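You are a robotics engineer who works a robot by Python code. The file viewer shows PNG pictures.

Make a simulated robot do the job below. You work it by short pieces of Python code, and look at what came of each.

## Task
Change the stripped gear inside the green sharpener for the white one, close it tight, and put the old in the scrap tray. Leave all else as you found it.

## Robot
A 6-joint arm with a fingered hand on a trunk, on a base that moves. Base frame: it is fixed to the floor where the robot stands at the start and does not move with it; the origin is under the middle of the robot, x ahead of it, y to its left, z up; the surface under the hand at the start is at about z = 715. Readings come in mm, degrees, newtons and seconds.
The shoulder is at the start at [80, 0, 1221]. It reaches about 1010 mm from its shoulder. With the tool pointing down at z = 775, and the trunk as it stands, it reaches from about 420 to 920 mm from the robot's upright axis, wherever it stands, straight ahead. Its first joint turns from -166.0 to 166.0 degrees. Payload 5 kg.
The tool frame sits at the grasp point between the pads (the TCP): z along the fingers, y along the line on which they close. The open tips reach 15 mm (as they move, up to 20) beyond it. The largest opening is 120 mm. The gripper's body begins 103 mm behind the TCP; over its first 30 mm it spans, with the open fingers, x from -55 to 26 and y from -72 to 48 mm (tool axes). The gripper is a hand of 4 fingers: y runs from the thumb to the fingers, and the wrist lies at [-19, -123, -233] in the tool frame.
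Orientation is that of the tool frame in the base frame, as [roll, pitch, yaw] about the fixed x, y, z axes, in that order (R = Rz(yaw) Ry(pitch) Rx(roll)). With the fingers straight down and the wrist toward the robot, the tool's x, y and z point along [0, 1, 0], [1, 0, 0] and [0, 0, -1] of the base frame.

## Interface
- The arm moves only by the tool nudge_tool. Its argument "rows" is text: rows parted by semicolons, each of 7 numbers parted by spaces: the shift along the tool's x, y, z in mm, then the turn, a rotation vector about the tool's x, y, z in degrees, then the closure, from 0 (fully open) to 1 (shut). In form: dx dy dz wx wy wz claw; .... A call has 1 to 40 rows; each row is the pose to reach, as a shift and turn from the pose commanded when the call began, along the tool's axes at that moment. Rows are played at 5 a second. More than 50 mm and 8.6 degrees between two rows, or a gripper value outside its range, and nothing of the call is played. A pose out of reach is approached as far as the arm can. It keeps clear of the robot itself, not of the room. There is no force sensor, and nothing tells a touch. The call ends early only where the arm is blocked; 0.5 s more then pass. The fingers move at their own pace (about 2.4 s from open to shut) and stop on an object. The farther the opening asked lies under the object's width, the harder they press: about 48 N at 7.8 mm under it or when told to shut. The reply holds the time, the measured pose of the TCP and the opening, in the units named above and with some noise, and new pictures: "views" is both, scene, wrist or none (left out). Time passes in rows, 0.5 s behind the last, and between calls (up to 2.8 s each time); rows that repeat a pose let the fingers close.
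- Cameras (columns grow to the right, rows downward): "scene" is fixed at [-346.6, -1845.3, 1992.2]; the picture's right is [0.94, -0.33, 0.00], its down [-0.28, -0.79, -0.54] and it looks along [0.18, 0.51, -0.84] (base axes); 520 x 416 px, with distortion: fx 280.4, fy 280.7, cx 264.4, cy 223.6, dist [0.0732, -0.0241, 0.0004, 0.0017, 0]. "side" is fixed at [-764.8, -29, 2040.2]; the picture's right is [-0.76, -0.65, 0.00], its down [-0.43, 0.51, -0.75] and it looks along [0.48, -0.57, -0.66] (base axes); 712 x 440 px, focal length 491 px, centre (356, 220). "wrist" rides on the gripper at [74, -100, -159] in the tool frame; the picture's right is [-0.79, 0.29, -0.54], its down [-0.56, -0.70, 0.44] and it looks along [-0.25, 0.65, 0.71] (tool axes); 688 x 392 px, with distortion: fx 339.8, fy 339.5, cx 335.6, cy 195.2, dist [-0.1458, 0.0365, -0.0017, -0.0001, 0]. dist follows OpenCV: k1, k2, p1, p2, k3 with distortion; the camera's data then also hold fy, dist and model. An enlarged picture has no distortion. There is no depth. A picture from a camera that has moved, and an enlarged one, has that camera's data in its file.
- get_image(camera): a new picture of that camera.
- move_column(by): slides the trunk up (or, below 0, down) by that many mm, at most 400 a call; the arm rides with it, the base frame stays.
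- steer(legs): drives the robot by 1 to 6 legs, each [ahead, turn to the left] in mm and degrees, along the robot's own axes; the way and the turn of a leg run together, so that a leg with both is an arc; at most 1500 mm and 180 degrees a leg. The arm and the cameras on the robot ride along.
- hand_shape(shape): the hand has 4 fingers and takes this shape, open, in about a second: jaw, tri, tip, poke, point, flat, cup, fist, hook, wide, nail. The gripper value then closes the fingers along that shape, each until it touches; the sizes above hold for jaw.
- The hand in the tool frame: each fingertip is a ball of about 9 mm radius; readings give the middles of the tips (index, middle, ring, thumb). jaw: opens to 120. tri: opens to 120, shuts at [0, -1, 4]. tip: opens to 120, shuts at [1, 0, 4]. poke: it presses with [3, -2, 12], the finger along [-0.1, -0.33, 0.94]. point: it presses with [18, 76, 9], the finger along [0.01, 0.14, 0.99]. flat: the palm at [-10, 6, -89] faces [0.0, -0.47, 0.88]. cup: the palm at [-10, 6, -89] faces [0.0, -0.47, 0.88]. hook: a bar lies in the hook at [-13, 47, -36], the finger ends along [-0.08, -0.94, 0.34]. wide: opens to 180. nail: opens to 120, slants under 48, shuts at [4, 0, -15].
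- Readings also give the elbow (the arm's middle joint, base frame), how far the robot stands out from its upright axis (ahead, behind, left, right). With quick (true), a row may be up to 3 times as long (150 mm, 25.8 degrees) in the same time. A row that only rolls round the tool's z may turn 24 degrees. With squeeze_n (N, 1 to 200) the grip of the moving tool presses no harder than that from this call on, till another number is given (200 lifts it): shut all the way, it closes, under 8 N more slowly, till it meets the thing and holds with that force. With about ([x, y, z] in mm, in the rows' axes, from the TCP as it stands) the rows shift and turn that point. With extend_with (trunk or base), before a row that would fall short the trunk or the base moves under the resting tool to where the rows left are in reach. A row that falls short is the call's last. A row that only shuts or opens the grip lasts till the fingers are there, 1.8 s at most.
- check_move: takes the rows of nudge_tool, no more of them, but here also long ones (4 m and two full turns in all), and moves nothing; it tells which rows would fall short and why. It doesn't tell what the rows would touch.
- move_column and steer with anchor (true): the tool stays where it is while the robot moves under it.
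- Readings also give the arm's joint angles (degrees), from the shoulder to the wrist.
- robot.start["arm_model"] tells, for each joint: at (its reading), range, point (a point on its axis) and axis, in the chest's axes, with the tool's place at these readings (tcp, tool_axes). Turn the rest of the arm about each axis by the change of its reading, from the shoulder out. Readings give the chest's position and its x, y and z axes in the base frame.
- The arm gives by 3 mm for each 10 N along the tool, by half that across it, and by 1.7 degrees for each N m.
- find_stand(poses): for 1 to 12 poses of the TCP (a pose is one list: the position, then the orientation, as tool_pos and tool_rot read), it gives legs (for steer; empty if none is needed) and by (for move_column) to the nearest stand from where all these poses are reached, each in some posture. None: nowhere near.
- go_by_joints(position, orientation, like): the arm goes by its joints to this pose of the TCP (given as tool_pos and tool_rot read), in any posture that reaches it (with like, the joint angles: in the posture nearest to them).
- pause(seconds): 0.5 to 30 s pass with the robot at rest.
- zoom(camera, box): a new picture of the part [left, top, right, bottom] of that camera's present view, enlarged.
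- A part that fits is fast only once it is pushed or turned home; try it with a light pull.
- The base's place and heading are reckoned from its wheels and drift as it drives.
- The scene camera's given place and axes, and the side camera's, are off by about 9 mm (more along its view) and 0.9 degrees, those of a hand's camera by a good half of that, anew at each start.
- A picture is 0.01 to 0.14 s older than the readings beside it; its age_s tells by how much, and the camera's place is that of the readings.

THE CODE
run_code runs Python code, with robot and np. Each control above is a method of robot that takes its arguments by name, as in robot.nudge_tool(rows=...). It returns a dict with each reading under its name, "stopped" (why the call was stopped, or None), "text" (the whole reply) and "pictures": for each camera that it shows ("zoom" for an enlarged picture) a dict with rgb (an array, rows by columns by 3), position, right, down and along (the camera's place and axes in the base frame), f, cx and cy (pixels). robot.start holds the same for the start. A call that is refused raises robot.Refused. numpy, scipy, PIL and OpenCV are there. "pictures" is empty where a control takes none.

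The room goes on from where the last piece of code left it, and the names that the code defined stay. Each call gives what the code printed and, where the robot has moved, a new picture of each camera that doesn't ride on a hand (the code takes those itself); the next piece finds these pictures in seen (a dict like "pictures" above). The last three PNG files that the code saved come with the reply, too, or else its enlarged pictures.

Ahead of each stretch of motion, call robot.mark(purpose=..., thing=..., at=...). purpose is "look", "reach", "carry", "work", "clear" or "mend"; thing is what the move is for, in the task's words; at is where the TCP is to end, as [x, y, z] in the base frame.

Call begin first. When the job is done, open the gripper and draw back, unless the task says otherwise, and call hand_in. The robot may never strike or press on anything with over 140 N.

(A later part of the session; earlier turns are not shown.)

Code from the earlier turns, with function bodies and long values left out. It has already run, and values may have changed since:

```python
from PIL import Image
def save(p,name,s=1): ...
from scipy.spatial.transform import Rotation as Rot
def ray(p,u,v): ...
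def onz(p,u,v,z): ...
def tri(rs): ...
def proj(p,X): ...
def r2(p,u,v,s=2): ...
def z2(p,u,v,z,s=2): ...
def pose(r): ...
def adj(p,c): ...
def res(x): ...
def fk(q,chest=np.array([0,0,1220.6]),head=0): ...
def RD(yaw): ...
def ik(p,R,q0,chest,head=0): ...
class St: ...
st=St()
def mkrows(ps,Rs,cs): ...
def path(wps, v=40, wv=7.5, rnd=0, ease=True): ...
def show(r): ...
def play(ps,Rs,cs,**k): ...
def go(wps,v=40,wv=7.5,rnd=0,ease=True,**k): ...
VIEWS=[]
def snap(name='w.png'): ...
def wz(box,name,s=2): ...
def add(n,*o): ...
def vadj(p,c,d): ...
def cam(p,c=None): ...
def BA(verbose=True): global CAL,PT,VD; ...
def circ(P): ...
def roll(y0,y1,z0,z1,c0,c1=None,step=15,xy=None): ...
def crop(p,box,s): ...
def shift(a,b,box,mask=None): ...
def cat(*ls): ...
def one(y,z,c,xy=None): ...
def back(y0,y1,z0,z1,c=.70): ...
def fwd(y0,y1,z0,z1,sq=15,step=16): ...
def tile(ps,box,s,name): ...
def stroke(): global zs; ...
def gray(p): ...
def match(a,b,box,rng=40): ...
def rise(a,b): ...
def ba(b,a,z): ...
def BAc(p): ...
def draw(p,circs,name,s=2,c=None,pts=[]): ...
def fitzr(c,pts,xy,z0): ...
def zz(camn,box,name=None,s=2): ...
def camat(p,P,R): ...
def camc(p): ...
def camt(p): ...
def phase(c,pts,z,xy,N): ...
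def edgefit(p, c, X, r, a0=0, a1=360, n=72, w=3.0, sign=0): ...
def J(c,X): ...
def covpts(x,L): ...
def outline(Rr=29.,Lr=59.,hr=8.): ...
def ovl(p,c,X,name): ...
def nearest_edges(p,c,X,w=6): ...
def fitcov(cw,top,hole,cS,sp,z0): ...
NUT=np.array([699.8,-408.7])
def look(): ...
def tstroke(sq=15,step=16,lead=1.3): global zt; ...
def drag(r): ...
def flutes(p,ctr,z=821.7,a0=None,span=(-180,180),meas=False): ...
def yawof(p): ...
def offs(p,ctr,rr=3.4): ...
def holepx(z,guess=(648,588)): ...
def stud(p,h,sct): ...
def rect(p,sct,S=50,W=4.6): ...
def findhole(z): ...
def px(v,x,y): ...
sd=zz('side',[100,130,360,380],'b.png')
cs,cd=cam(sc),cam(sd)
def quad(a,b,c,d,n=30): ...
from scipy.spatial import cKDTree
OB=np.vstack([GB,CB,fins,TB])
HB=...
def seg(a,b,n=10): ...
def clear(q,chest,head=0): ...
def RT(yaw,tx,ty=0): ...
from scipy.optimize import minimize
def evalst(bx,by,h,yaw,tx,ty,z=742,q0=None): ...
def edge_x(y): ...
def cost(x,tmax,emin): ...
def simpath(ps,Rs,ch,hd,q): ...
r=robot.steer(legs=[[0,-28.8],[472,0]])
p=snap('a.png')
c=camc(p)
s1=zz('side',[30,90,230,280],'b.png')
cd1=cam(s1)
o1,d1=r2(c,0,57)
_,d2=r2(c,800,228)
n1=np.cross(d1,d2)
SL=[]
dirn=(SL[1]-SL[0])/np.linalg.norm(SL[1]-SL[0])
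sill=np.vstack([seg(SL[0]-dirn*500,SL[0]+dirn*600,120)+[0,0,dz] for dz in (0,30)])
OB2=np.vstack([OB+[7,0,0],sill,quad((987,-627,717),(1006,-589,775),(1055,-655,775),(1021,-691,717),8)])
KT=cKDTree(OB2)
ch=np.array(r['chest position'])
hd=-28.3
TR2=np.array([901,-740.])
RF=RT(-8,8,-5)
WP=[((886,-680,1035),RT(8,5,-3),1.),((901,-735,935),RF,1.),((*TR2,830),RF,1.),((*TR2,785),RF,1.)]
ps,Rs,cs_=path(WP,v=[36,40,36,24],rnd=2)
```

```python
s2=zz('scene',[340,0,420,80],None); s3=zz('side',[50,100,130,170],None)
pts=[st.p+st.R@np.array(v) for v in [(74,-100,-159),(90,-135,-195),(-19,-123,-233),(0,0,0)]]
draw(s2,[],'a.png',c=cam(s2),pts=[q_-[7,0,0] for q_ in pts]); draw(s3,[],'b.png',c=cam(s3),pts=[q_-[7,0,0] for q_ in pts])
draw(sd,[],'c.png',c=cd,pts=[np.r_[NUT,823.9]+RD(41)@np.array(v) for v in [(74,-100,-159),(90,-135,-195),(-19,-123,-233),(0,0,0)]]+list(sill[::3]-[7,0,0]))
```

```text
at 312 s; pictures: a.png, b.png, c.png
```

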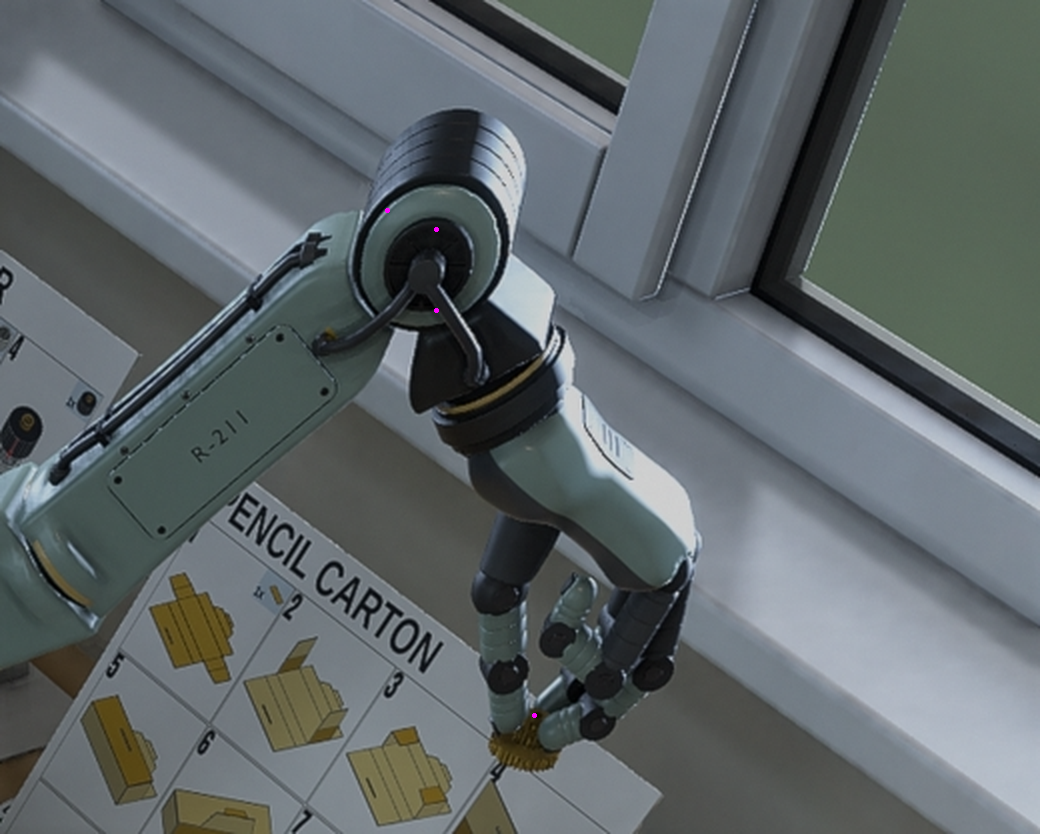

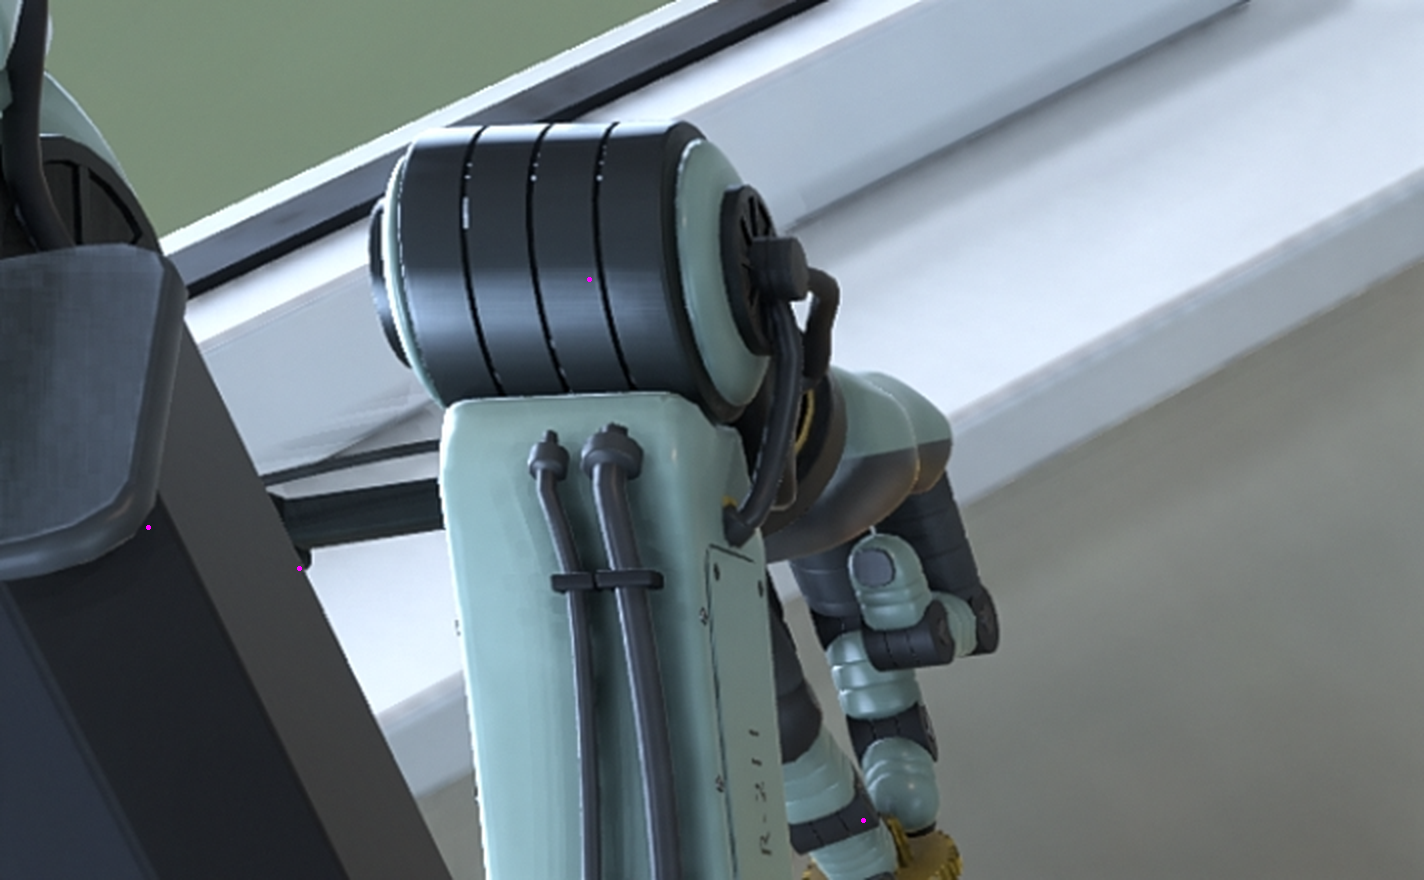

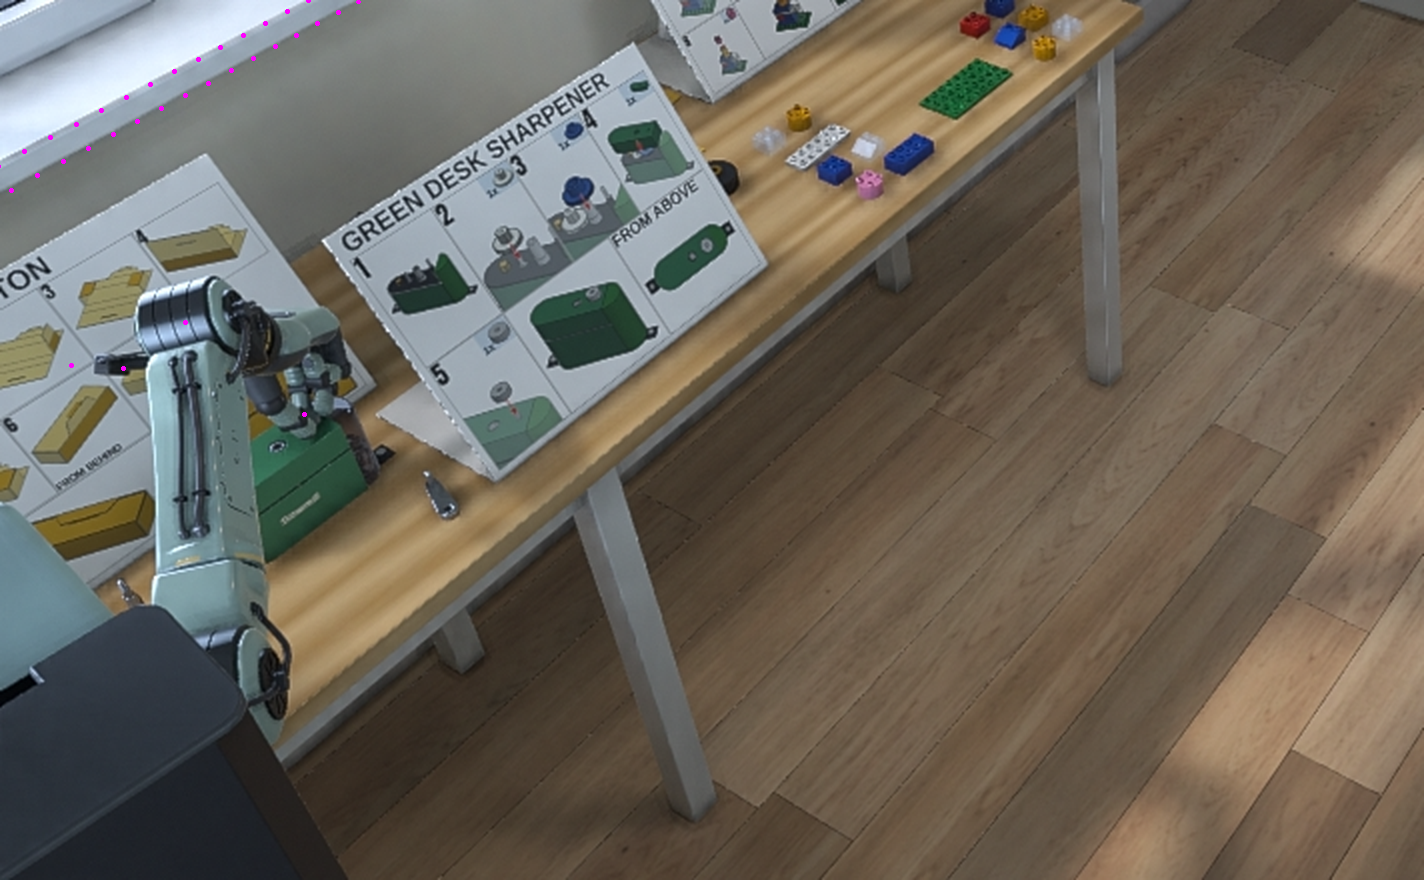

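```python
def clear(q,chest,head=0):
    p,R,P=fk(q,chest,head)
    d=lambda X:KT.query(X)[0].min()
    return dict(upper=d(seg(P[1],P[3]))-65,fore=min(d(seg(P[3],P[4],4))-60,d(seg(P[4],P[5],24))-48),wrist=min(d(P[5:6])-60,d(seg(P[5],p+R@[-19,-30,-120],8))-45),hand=d(p+HB@R.T),cam=d((p+R@[78,-108,-168])[None])-30)
q00=np.array([14,30,0,55,-27,-73,59.])
def descent(x,pr=False):
    R=RT(x[0],x[1],x[2]);q=q00;m=[];pen=0
    for z_ in (930,890,850,820,790,765,742):
        q,e=ik(np.r_[TR2+[x[3],x[4]],z_],R,q,ch,hd);c=clear(q,ch,hd);m+=list(c.values());pen+=5*e+2*max(0,20-q[3])
        if pr: print(z_,q.round(),{k:round(v) for k,v in c.items()})
    return 5*np.log(np.exp(-np.array(m)/5).sum())+pen+2*max(0,np.hypot(x[1],x[2])-14)+max(0,abs(x[3])-6)*3+max(0,abs(x[4])-10)*3
for x0 in [(-8,8,-5,0,0),(15,10,-8,0,0)]:
    x=np.array(x0,float);s=minimize(descent,x,method='Nelder-Mead',options=dict(maxfev=160,initial_simplex=np.vstack([x,x+np.diag([8,4,-4,4,6])])));print(s.x.round(1),s.fun);descent(s.x,True)
```

```text
[ -4.5  13.7  -2.9  -2.1 -10. ] -33.79906271547108
930 [ 18.  32.   0.  74. -19. -91.  45.] {'upper': 111, 'fore': 83, 'wrist': 94, 'hand': 56, 'cam': 77}
890 [ 18.  31.   0.  68. -19. -85.  47.] {'upper': 111, 'fore': 68, 'wrist': 77, 'hand': 56, 'cam': 52}
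850 [ 18.  31.   0.  61. -19. -79.  49.] {'upper': 111, 'fore': 55, 'wrist': 73, 'hand': 56, 'cam': 42}
820 [ 18.  32.   0.  55. -20. -74.  51.] {'upper': 111, 'fore': 47, 'wrist': 77, 'hand': 62, 'cam': 42}
790 [ 18.  33.   0.  47. -21. -68.  53.] {'upper': 113, 'fore': 43, 'wrist': 82, 'hand': 76, 'cam': 49}
765 [ 18.  36.   0.  39. -22. -62.  56.] {'upper': 117, 'fore': 42, 'wrist': 83, 'hand': 67, 'cam': 61}
742 [ 18.  40.   0.  27. -24. -55.  59.] {'upper': 130, 'fore': 47, 'wrist': 78, 'hand': 58, 'cam': 77}
[ 17.6  16.8  -4.7   4.5 -10. ] -35.168040038475446
930 [ 19.  33.   0.  72. -12. -88.  22.] {'upper': 113, 'fore': 88, 'wrist': 103, 'hand': 86, 'cam': 86}
890 [ 19.  32.   0.  66. -12. -82.  23.] {'upper': 113, 'fore': 73, 'wrist': 88, 'hand': 75, 'cam': 63}
850 [ 19.  33.   0.  59. -13. -75.  25.] {'upper': 113, 'fore': 60, 'wrist': 84, 'hand': 80, 'cam': 54}
820 [ 19.  33.   0.  53. -13. -70.  26.] {'upper': 114, 'fore': 53, 'wrist': 84, 'hand': 85, 'cam': 54}
790 [ 19.  35.   0.  45. -14. -64.  28.] {'upper': 117, 'fore': 49, 'wrist': 85, 'hand': 87, 'cam': 59}
765 [ 19.  38.   0.  35. -15. -57.  30.] {'upper': 123, 'fore': 50, 'wrist': 76, 'hand': 95, 'cam': 70}
742 [ 19.  43.   0.  20. -17. -48.  33.] {'upper': 145, 'fore': 52, 'wrist': 71, 'hand': 95, 'cam': 84}
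at 312 s; pictures: none, as the robot has not moved
```

```python
RF=RT(8,14,-4);T3=np.array([903,-744.])
WP=[((886,-680,1035),RT(20,9,-3),1.),((901,-738,935),RF,1.),((*T3,850),RF,1.),((*T3,800),RF,1.)]
pl=path(WP,v=[38,42,36,24],rnd=2)
simpath(pl[0][4:],pl[1][4:],ch,hd,np.array(r['joint angles']))
robot.mark(purpose='carry',thing='stripped gear to the scrap tray',at=[903,-744,747])
r=play(*pl)
p=snap('a.png'); zt_=wz([200,170,420,350],'b.png'); s1=zz('side',[50,110,210,260],'c.png')
```

```text
[ 873. -643. 1040.] [  14.   19.    0.  113.  -11. -104.   12.] 0.0 {'upper': 133, 'fore': 102, 'wrist': 162, 'hand': 129, 'cam': 203, 'gear': 104}
[ 882. -669. 1029.] [  15.   22.    0.  106.  -14. -103.   18.] 0.0 {'upper': 122, 'fore': 97, 'wrist': 157, 'hand': 128, 'cam': 181, 'gear': 105}
[ 889. -692. 1007.] [  15.   25.    0.   99.  -15. -100.   22.] 0.0 {'upper': 116, 'fore': 92, 'wrist': 143, 'hand': 121, 'cam': 155, 'gear': 105}
[ 894. -712.  977.] [ 16.  27.   0.  90. -16. -96.  27.] 0.0 {'upper': 112, 'fore': 85, 'wrist': 124, 'hand': 98, 'cam': 125, 'gear': 109}
[ 898. -728.  944.] [ 17.  29.   0.  81. -16. -92.  31.] 0.0 {'upper': 111, 'fore': 79, 'wrist': 105, 'hand': 81, 'cam': 94, 'gear': 120}
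[ 901. -737.  910.] [ 17.  29.   0.  74. -16. -87.  33.] 0.0 {'upper': 110, 'fore': 70, 'wrist': 90, 'hand': 79, 'cam': 68, 'gear': 136}
[ 902. -742.  878.] [ 18.  30.   0.  69. -16. -82.  35.] 0.0 {'upper': 110, 'fore': 60, 'wrist': 81, 'hand': 81, 'cam': 52, 'gear': 153}
[ 903. -743.  849.] [ 18.  30.   0.  63. -17. -77.  36.] 0.0 {'upper': 111, 'fore': 51, 'wrist': 80, 'hand': 83, 'cam': 47, 'gear': 146}
[ 903. -744.  826.] [ 18.  30.   0.  58. -17. -73.  38.] 0.0 {'upper': 111, 'fore': 46, 'wrist': 81, 'hand': 86, 'cam': 47, 'gear': 138}
[ 903. -744.  811.] [ 18.  31.   0.  55. -17. -70.  38.] 0.0 {'upper': 111, 'fore': 42, 'wrist': 82, 'hand': 87, 'cam': 48, 'gear': 129}
[ 903. -744.  800.] [ 18.  31.   0.  52. -18. -68.  39.] 0.0 {'upper': 111, 'fore': 40, 'wrist': 83, 'hand': 87, 'cam': 50, 'gear': 124}
t 315.3 pos [903.9, -744.3, 799.3] rot [-165.8, 4.0, 8.6] open 7.6 stop None | cmd [ 903. -744.  800.] 1.0
   tips [[10.9, 8.9, 3.8], [-11.0, 11.8, 3.8], [-33.0, -4.5, -77.8], [-0.2, -12.5, 3.6]] q [17.8, 31.3, 0.0, 52.4, -17.3, -67.8, 38.8] chest [420.6, -229.2, 1460.4]
view 110
at 315 s; pictures: scene, side, a.png, b.png, c.png
```

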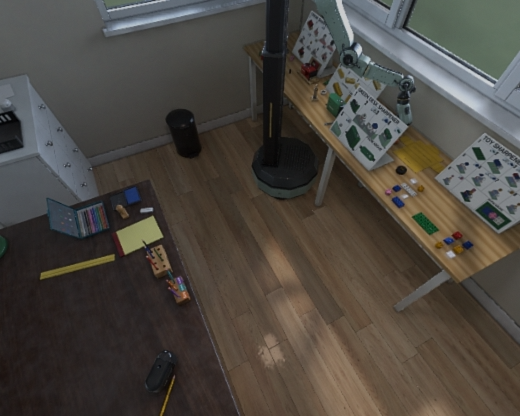

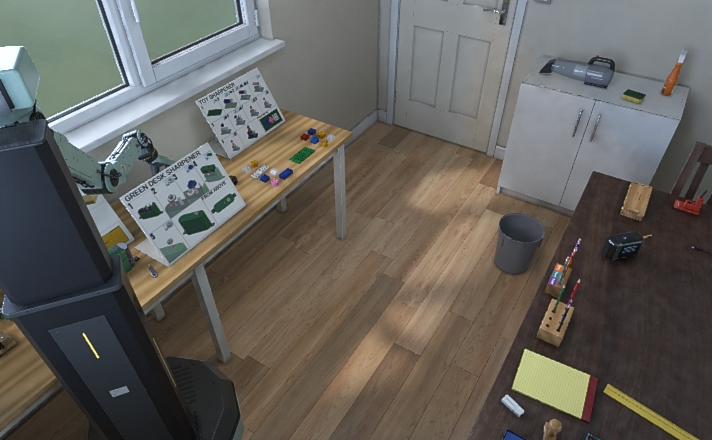

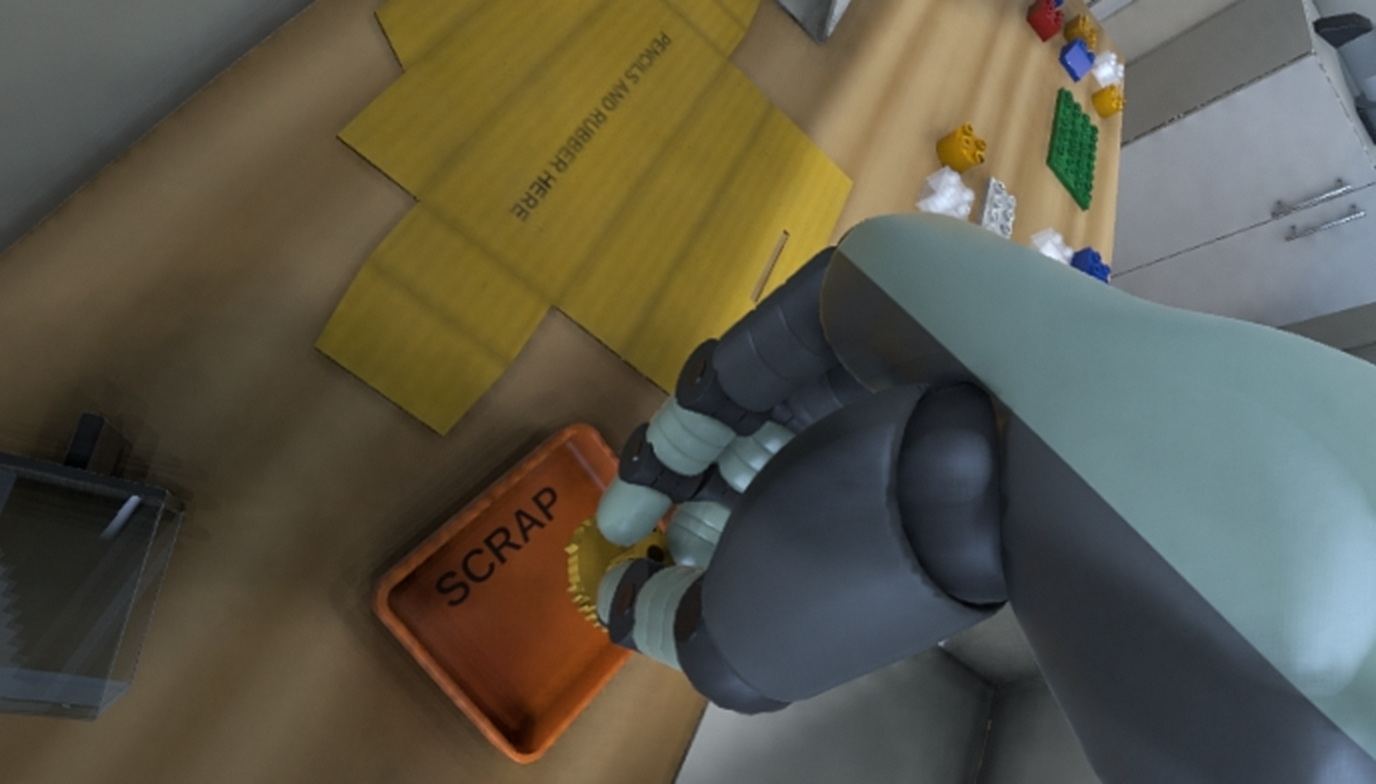

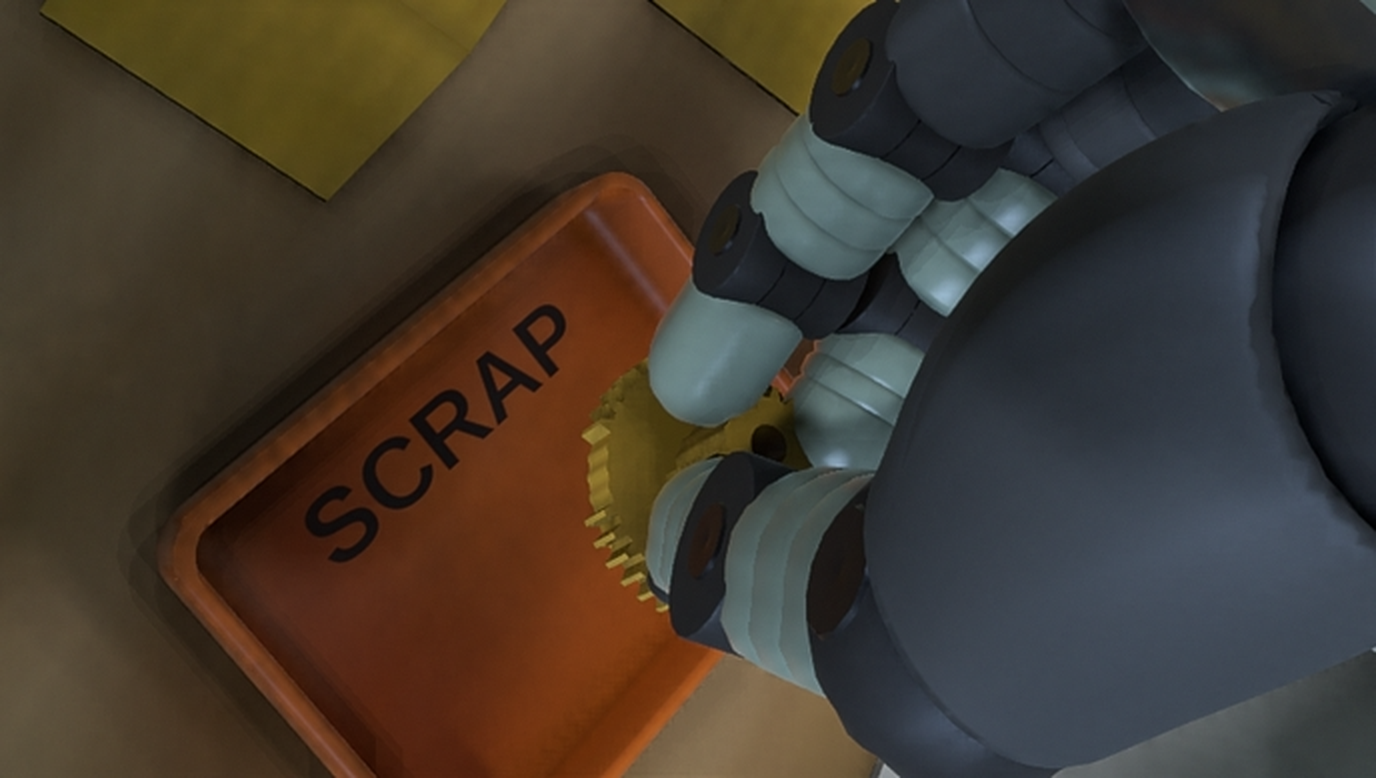

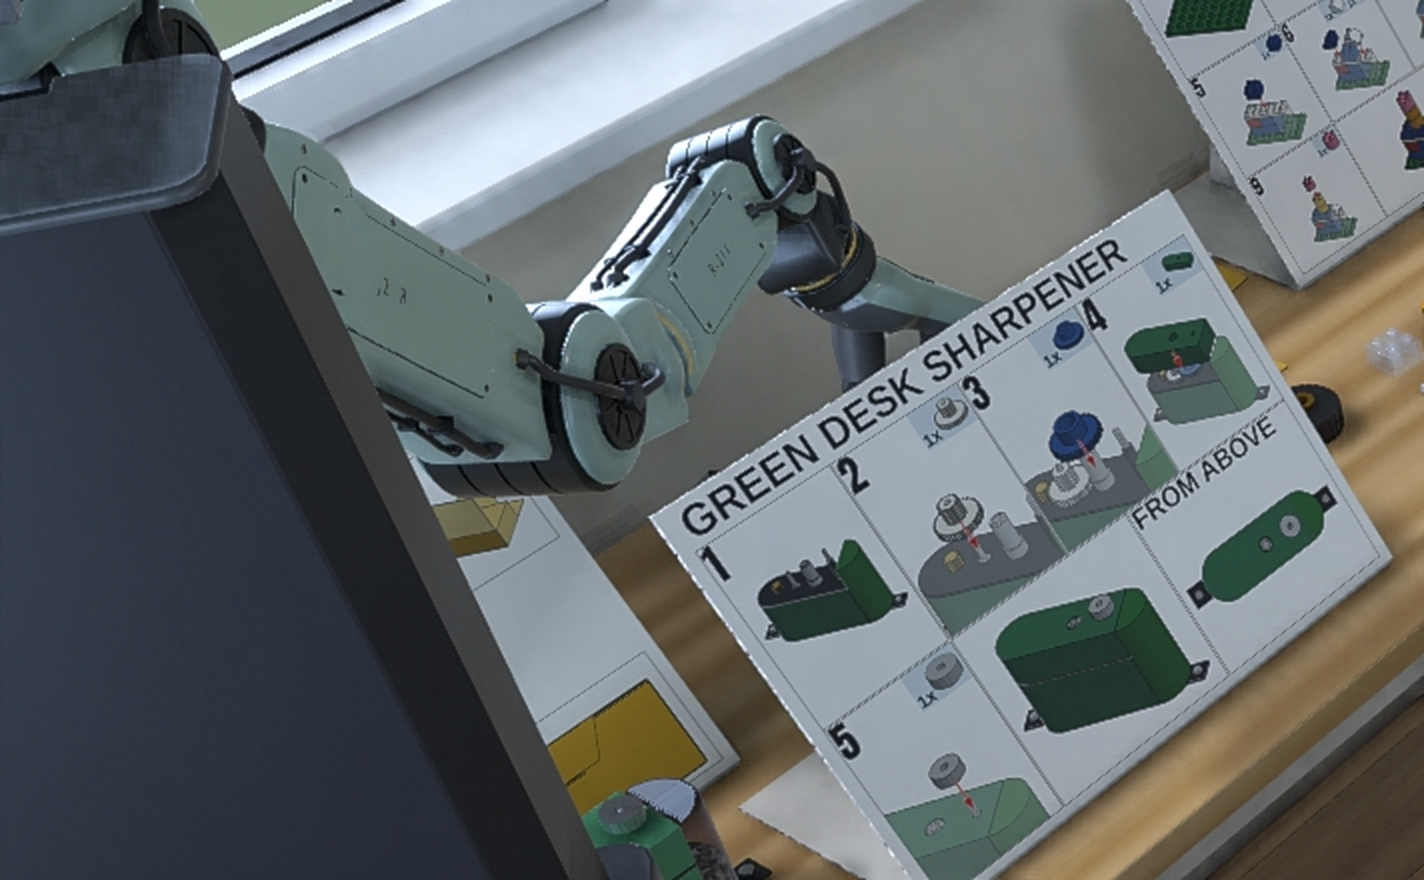

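```python
c=camc(p)
for zr in (738,741):
    A_,B_,C_=[z2(c,*u,zr) for u in [(585,417),(366,595),(527,772)]];print(A_.round(),B_.round(),C_.round(),((A_+C_)/2).round(1),np.linalg.norm(A_-B_),np.linalg.norm(B_-C_))
print('wheel centre offset',RF@[0,0,21.5], 'low edge', (RF@[0,0,21.5])[2]-19*np.sqrt(1-RF[2,2]**2))
# height check: carton corner seen now and in view 97
print(tri([r2(c,444,435),(lambda o:(o[0]+[7,0,0],o[1]))(r2(camc(VIEWS[97]),693,103))]), tri([r2(c,316,346),(lambda o:(o[0]+[7,0,0],o[1]))(r2(camc(VIEWS[97]),653,58))]))
print(z2(c,316,346,717),z2(camc(VIEWS[97]),653,58,717))
```

```text
[ 932. -790.  738.] [ 951. -692.  738.] [ 871. -678.  738.] [ 901.5 -734.2  738. ] 100.21074238710064 81.28292221269574
[ 933. -789.  741.] [ 951. -692.  741.] [ 872. -678.  741.] [ 902.5 -733.5  741. ] 98.928561921205 80.24292018707011
wheel centre offset [ -2.2   4.9 -20.8] low edge -25.586055881300084
(array([ 965.6, -753.4,  720.8]), [0.2, 0.2]) (array([1018.9, -747.3,  718.6]), [2.06, 2.06])
[1020.9 -746.6  717. ] [1012.  -751.2  717. ]
at 315 s; pictures: none, as the robot has not moved
```

```python
tgt=np.array([904,-741,746.5])
robot.mark(purpose='carry',thing='stripped gear to the scrap tray',at=list(tgt))
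r=go([(tgt,RF,1.)],v=15)
robot.mark(purpose='clear',thing='stripped gear',at=[903,-743,800])
r=play([tgt,tgt],[RF,RF],[.8,.8])
p=snap('a.png'); zt_=wz([220,190,420,340],'b.png')
```

```text
t 317.0 pos [905.0, -740.8, 745.9] rot [-165.9, 3.9, 8.5] open 7.5 stop None | cmd [ 904.  -741.   746.5] 1.0
   tips [[10.9, 8.9, 3.8], [-11.0, 11.8, 3.8], [-33.0, -4.5, -77.8], [-0.2, -12.5, 3.6]] q [17.6, 35.8, 0.0, 34.9, -19.7, -55.3, 43.9] chest [420.5, -229.2, 1460.4]
t 318.7 pos [904.7, -740.5, 745.7] rot [-165.9, 4.0, 8.6] open 27.6 stop None | cmd [ 904.  -741.   746.5] 0.8
   tips [[10.7, 20.7, 3.7], [-11.2, 25.1, 5.1], [-32.9, -7.5, -66.1], [0.1, -21.8, 3.1]] q [17.5, 35.7, 0.0, 35.0, -19.7, -55.4, 43.9] chest [420.5, -229.1, 1460.4]
view 111
at 319 s; pictures: scene, side, a.png, b.png
```

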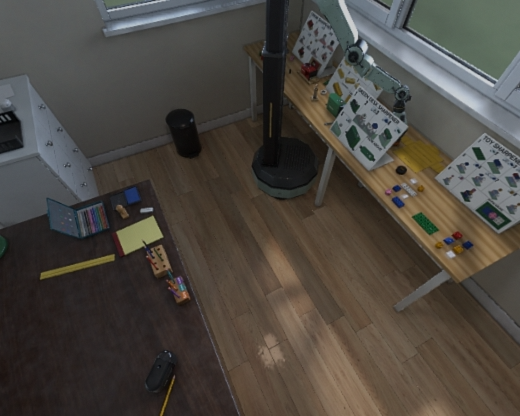

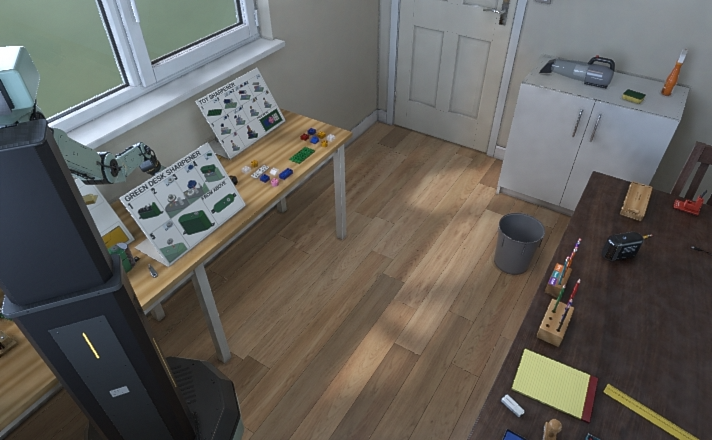

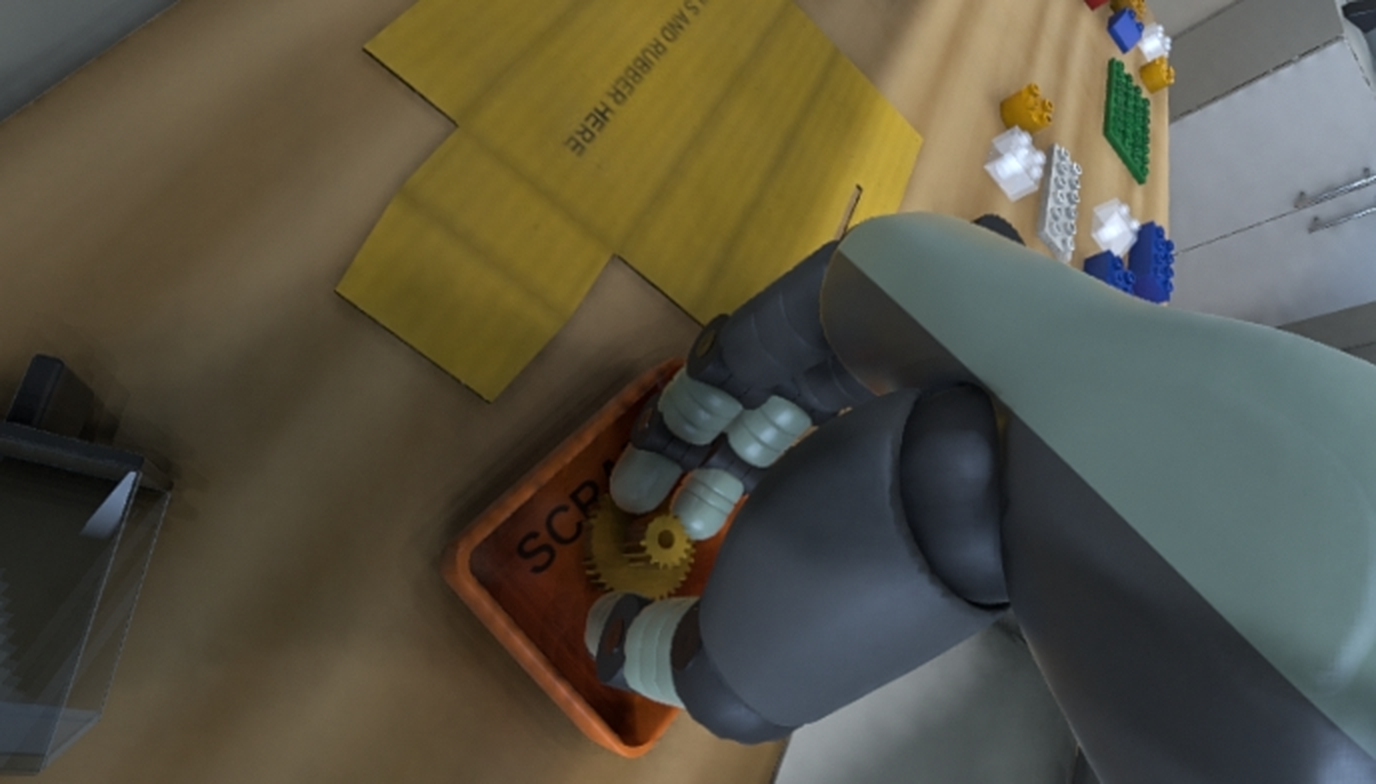

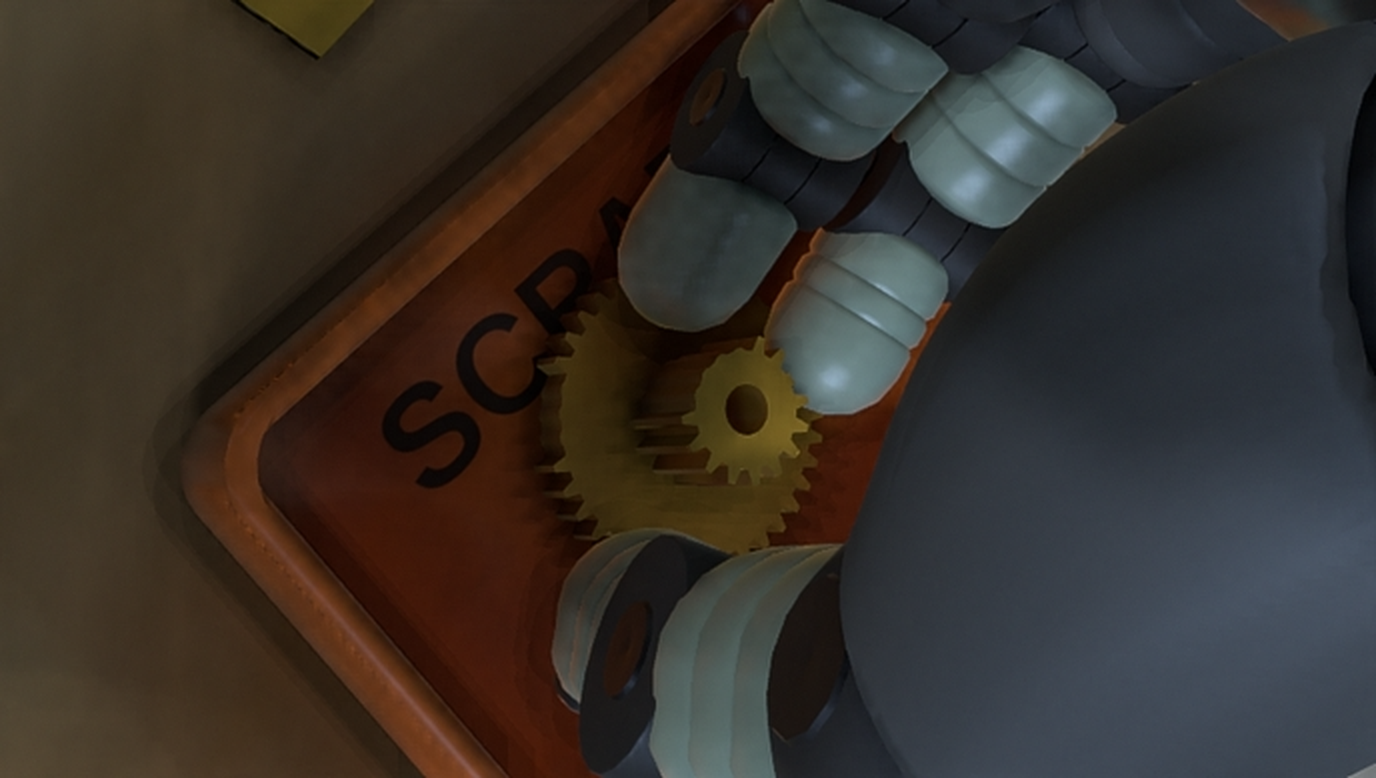

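```python
END=np.array([865,-680,1105.]);RE=RT(30,6,-2)
print(proj(camat(p,END,RE),[[902,-738,725]])*2)
WP=[((904,-742,775),RF,.8),((903,-744,850),RF,.75),((901,-738,935),RF,.7),((890,-710,1030),RT(18,10,-3),.45),(END,RE,0.)]
pl=path(WP,v=[18,34,40,40,34],rnd=2)
simpath(pl[0],pl[1],ch,hd,np.array(r['joint angles']))
robot.mark(purpose='clear',thing='stripped gear',at=list(END))
r=play(*pl)
p=snap('a.png')
```

```text
[[429.3 554.9]]
[ 904. -741.  759.] [ 17.  34.   0.  40. -19. -59.  43.] 0.0 {'upper': 115, 'fore': 36, 'wrist': 78, 'hand': 88, 'cam': 68, 'gear': 108}
[ 904. -742.  777.] [ 18.  33.   0.  46. -18. -63.  41.] 0.0 {'upper': 112, 'fore': 37, 'wrist': 84, 'hand': 93, 'cam': 58, 'gear': 113}
[ 904. -743.  804.] [ 18.  31.   0.  53. -17. -68.  39.] 0.0 {'upper': 111, 'fore': 40, 'wrist': 84, 'hand': 87, 'cam': 48, 'gear': 125}
[ 903. -743.  835.] [ 18.  30.   0.  60. -17. -74.  37.] 0.0 {'upper': 111, 'fore': 48, 'wrist': 81, 'hand': 85, 'cam': 48, 'gear': 142}
[ 902. -742.  870.] [ 18.  30.   0.  67. -16. -80.  35.] 0.0 {'upper': 110, 'fore': 57, 'wrist': 80, 'hand': 83, 'cam': 50, 'gear': 154}
[ 901. -739.  907.] [ 17.  29.   0.  74. -16. -86.  34.] 0.0 {'upper': 110, 'fore': 69, 'wrist': 88, 'hand': 79, 'cam': 66, 'gear': 138}
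[ 899. -733.  944.] [ 17.  29.   0.  80. -16. -92.  31.] 0.0 {'upper': 110, 'fore': 81, 'wrist': 104, 'hand': 80, 'cam': 93, 'gear': 120}
[ 895. -724.  980.] [ 17.  28.   0.  88. -16. -96.  26.] 0.0 {'upper': 111, 'fore': 90, 'wrist': 125, 'hand': 98, 'cam': 127, 'gear': 108}
[ 890. -714. 1014.] [  17.   27.    0.   95.  -15. -100.   22.] 0.0 {'upper': 111, 'fore': 97, 'wrist': 148, 'hand': 124, 'cam': 161, 'gear': 105}
[ 883. -703. 1046.] [  17.   27.    0.  102.  -13. -103.   17.] 0.0 {'upper': 112, 'fore': 104, 'wrist': 171, 'hand': 140, 'cam': 195, 'gear': 108}
[ 876. -693. 1072.] [  18.   26.    0.  108.  -11. -106.   12.] 0.0 {'upper': 113, 'fore': 110, 'wrist': 190, 'hand': 155, 'cam': 225, 'gear': 115}
[ 869. -685. 1092.] [  18.   26.    0.  112.  -10. -108.    9.] 0.0 {'upper': 113, 'fore': 112, 'wrist': 205, 'hand': 167, 'cam': 248, 'gear': 122}
[ 865. -680. 1105.] [  18.   26.    0.  114.   -9. -110.    7.] 0.0 {'upper': 113, 'fore': 114, 'wrist': 216, 'hand': 177, 'cam': 263, 'gear': 129}
t 322.0 pos [865.5, -681.0, 1104.5] rot [-174.2, 1.9, 30.1] open 79.2 stop None | cmd [ 865. -680. 1105.] 0.0
   tips [[12.2, 50.2, 4.1], [-11.4, 50.1, 3.7], [-32.8, -7.8, -65.2], [-0.5, -51.0, 2.8]] q [18.4, 26.1, 0.0, 114.5, -9.0, -110.2, 7.3] chest [420.5, -229.0, 1460.4]
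view 112
at 322 s; pictures: scene, side, a.png
```

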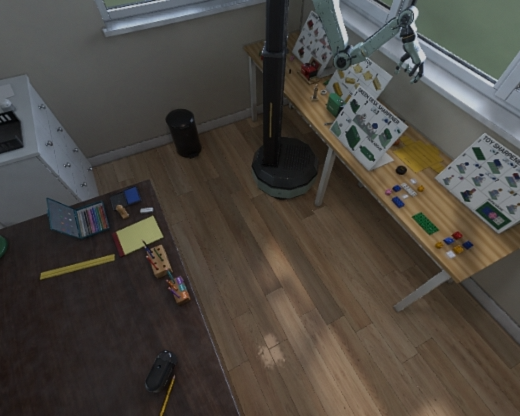

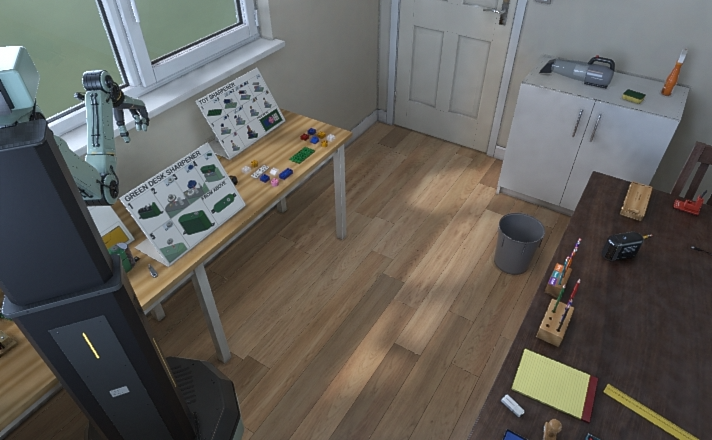

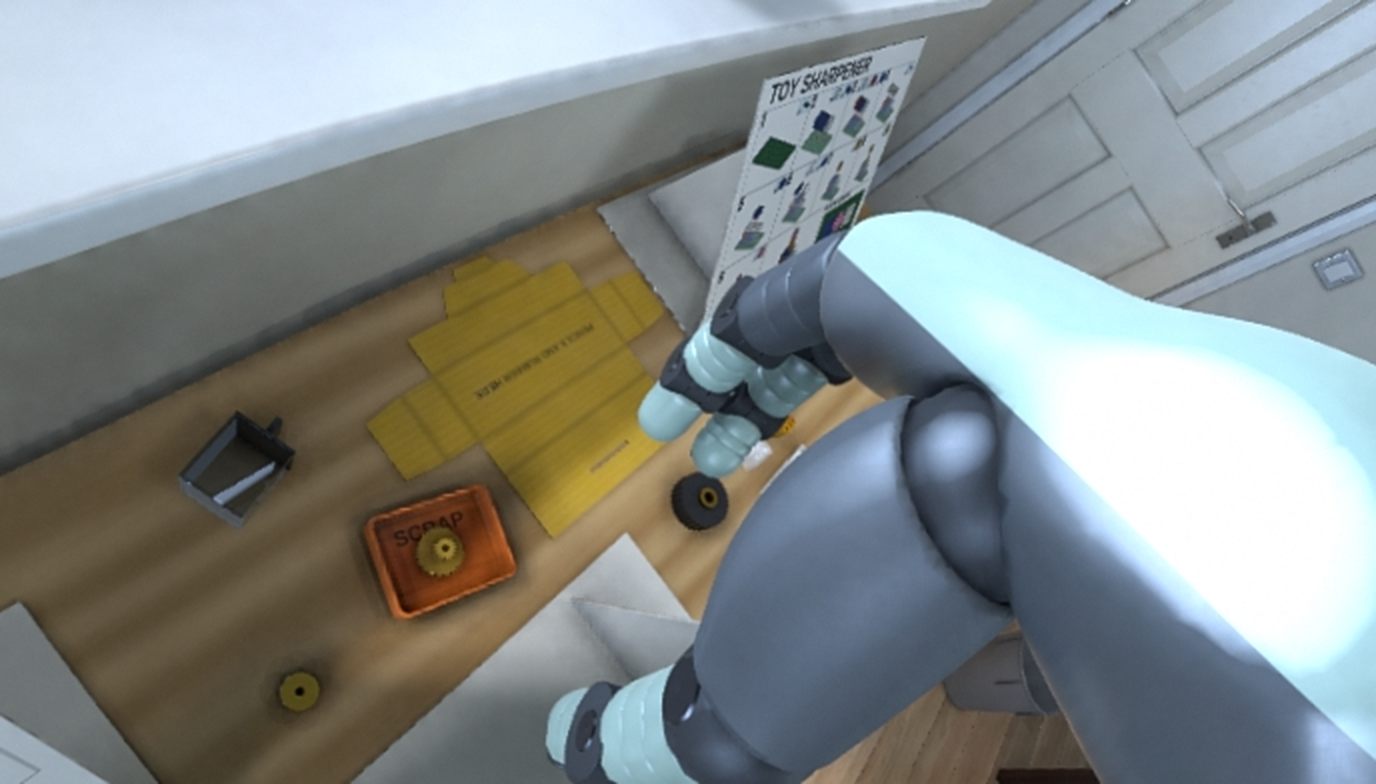

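```python
s_now=robot.get_image(camera='scene')['pictures']['scene']; d_now=robot.get_image(camera='side')['pictures']['side']
s0=robot.start['pictures']['scene']; d0=robot.start['pictures']['side']
A=np.hstack([crop(s0,(240,0,520,290),2.5),crop(s_now,(240,0,520,290),2.5)]);Image.fromarray(A).save('a.png')
B=np.hstack([crop(d0,(60,60,360,320),2.3),crop(d_now,(60,60,360,320),2.3)]);Image.fromarray(B).save('b.png')
zf=zz('scene',[295,65,365,135],'c.png')
```

```text
at 322 s; pictures: a.png, b.png, c.png
```

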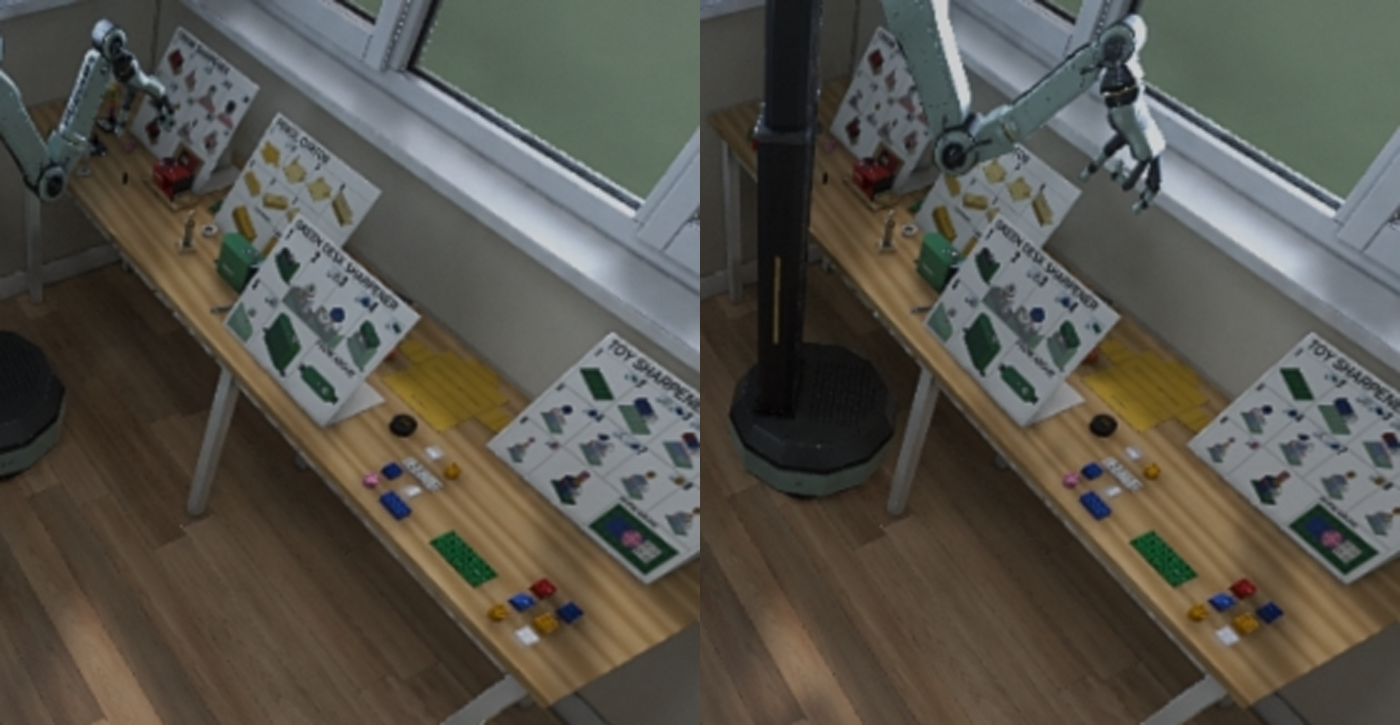

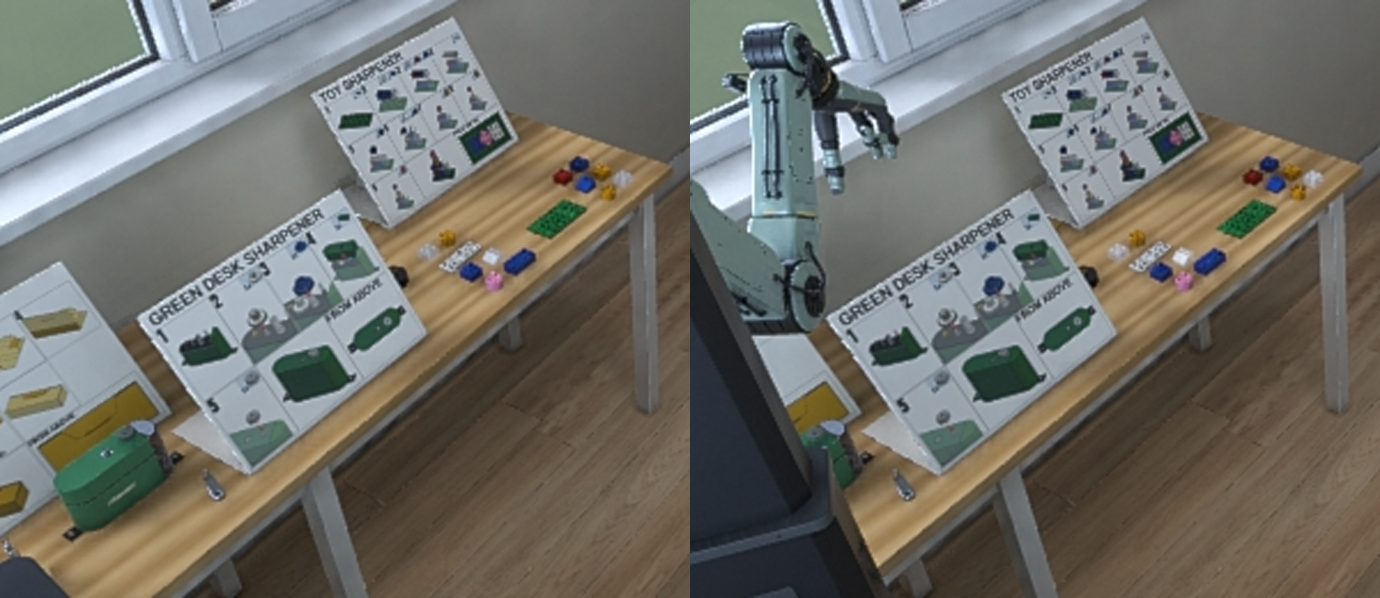

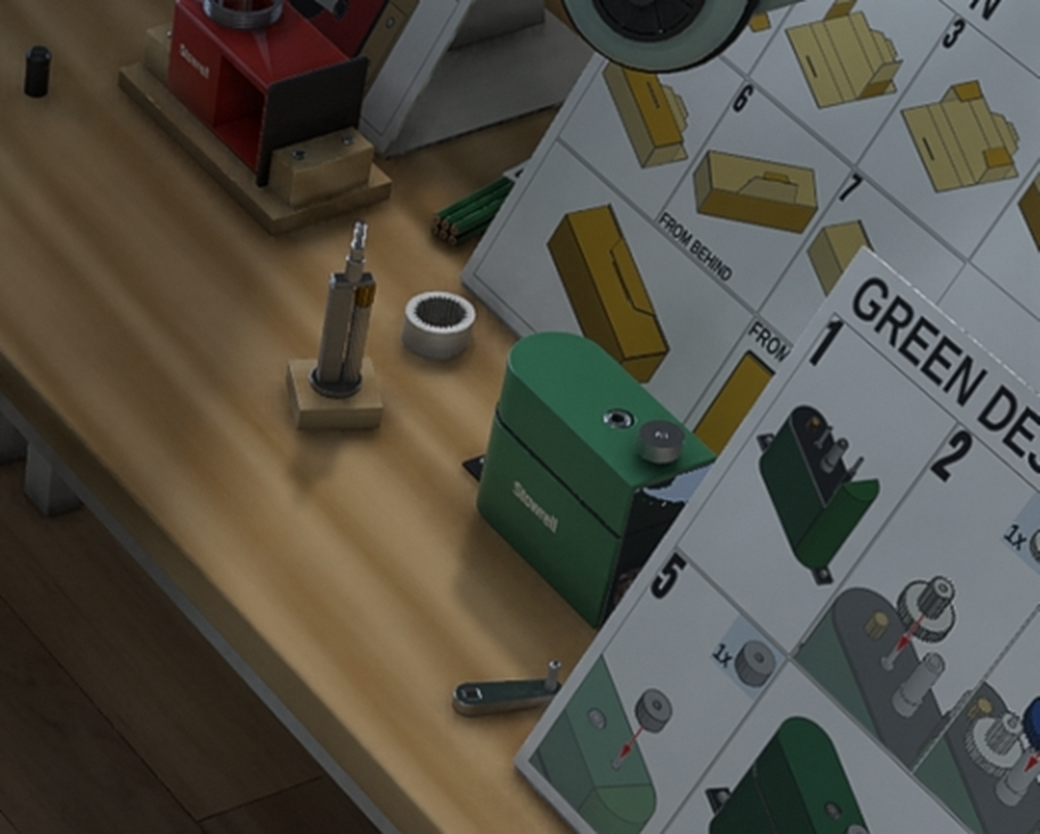

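Request:
hand_in()

```text
Handed in.
```

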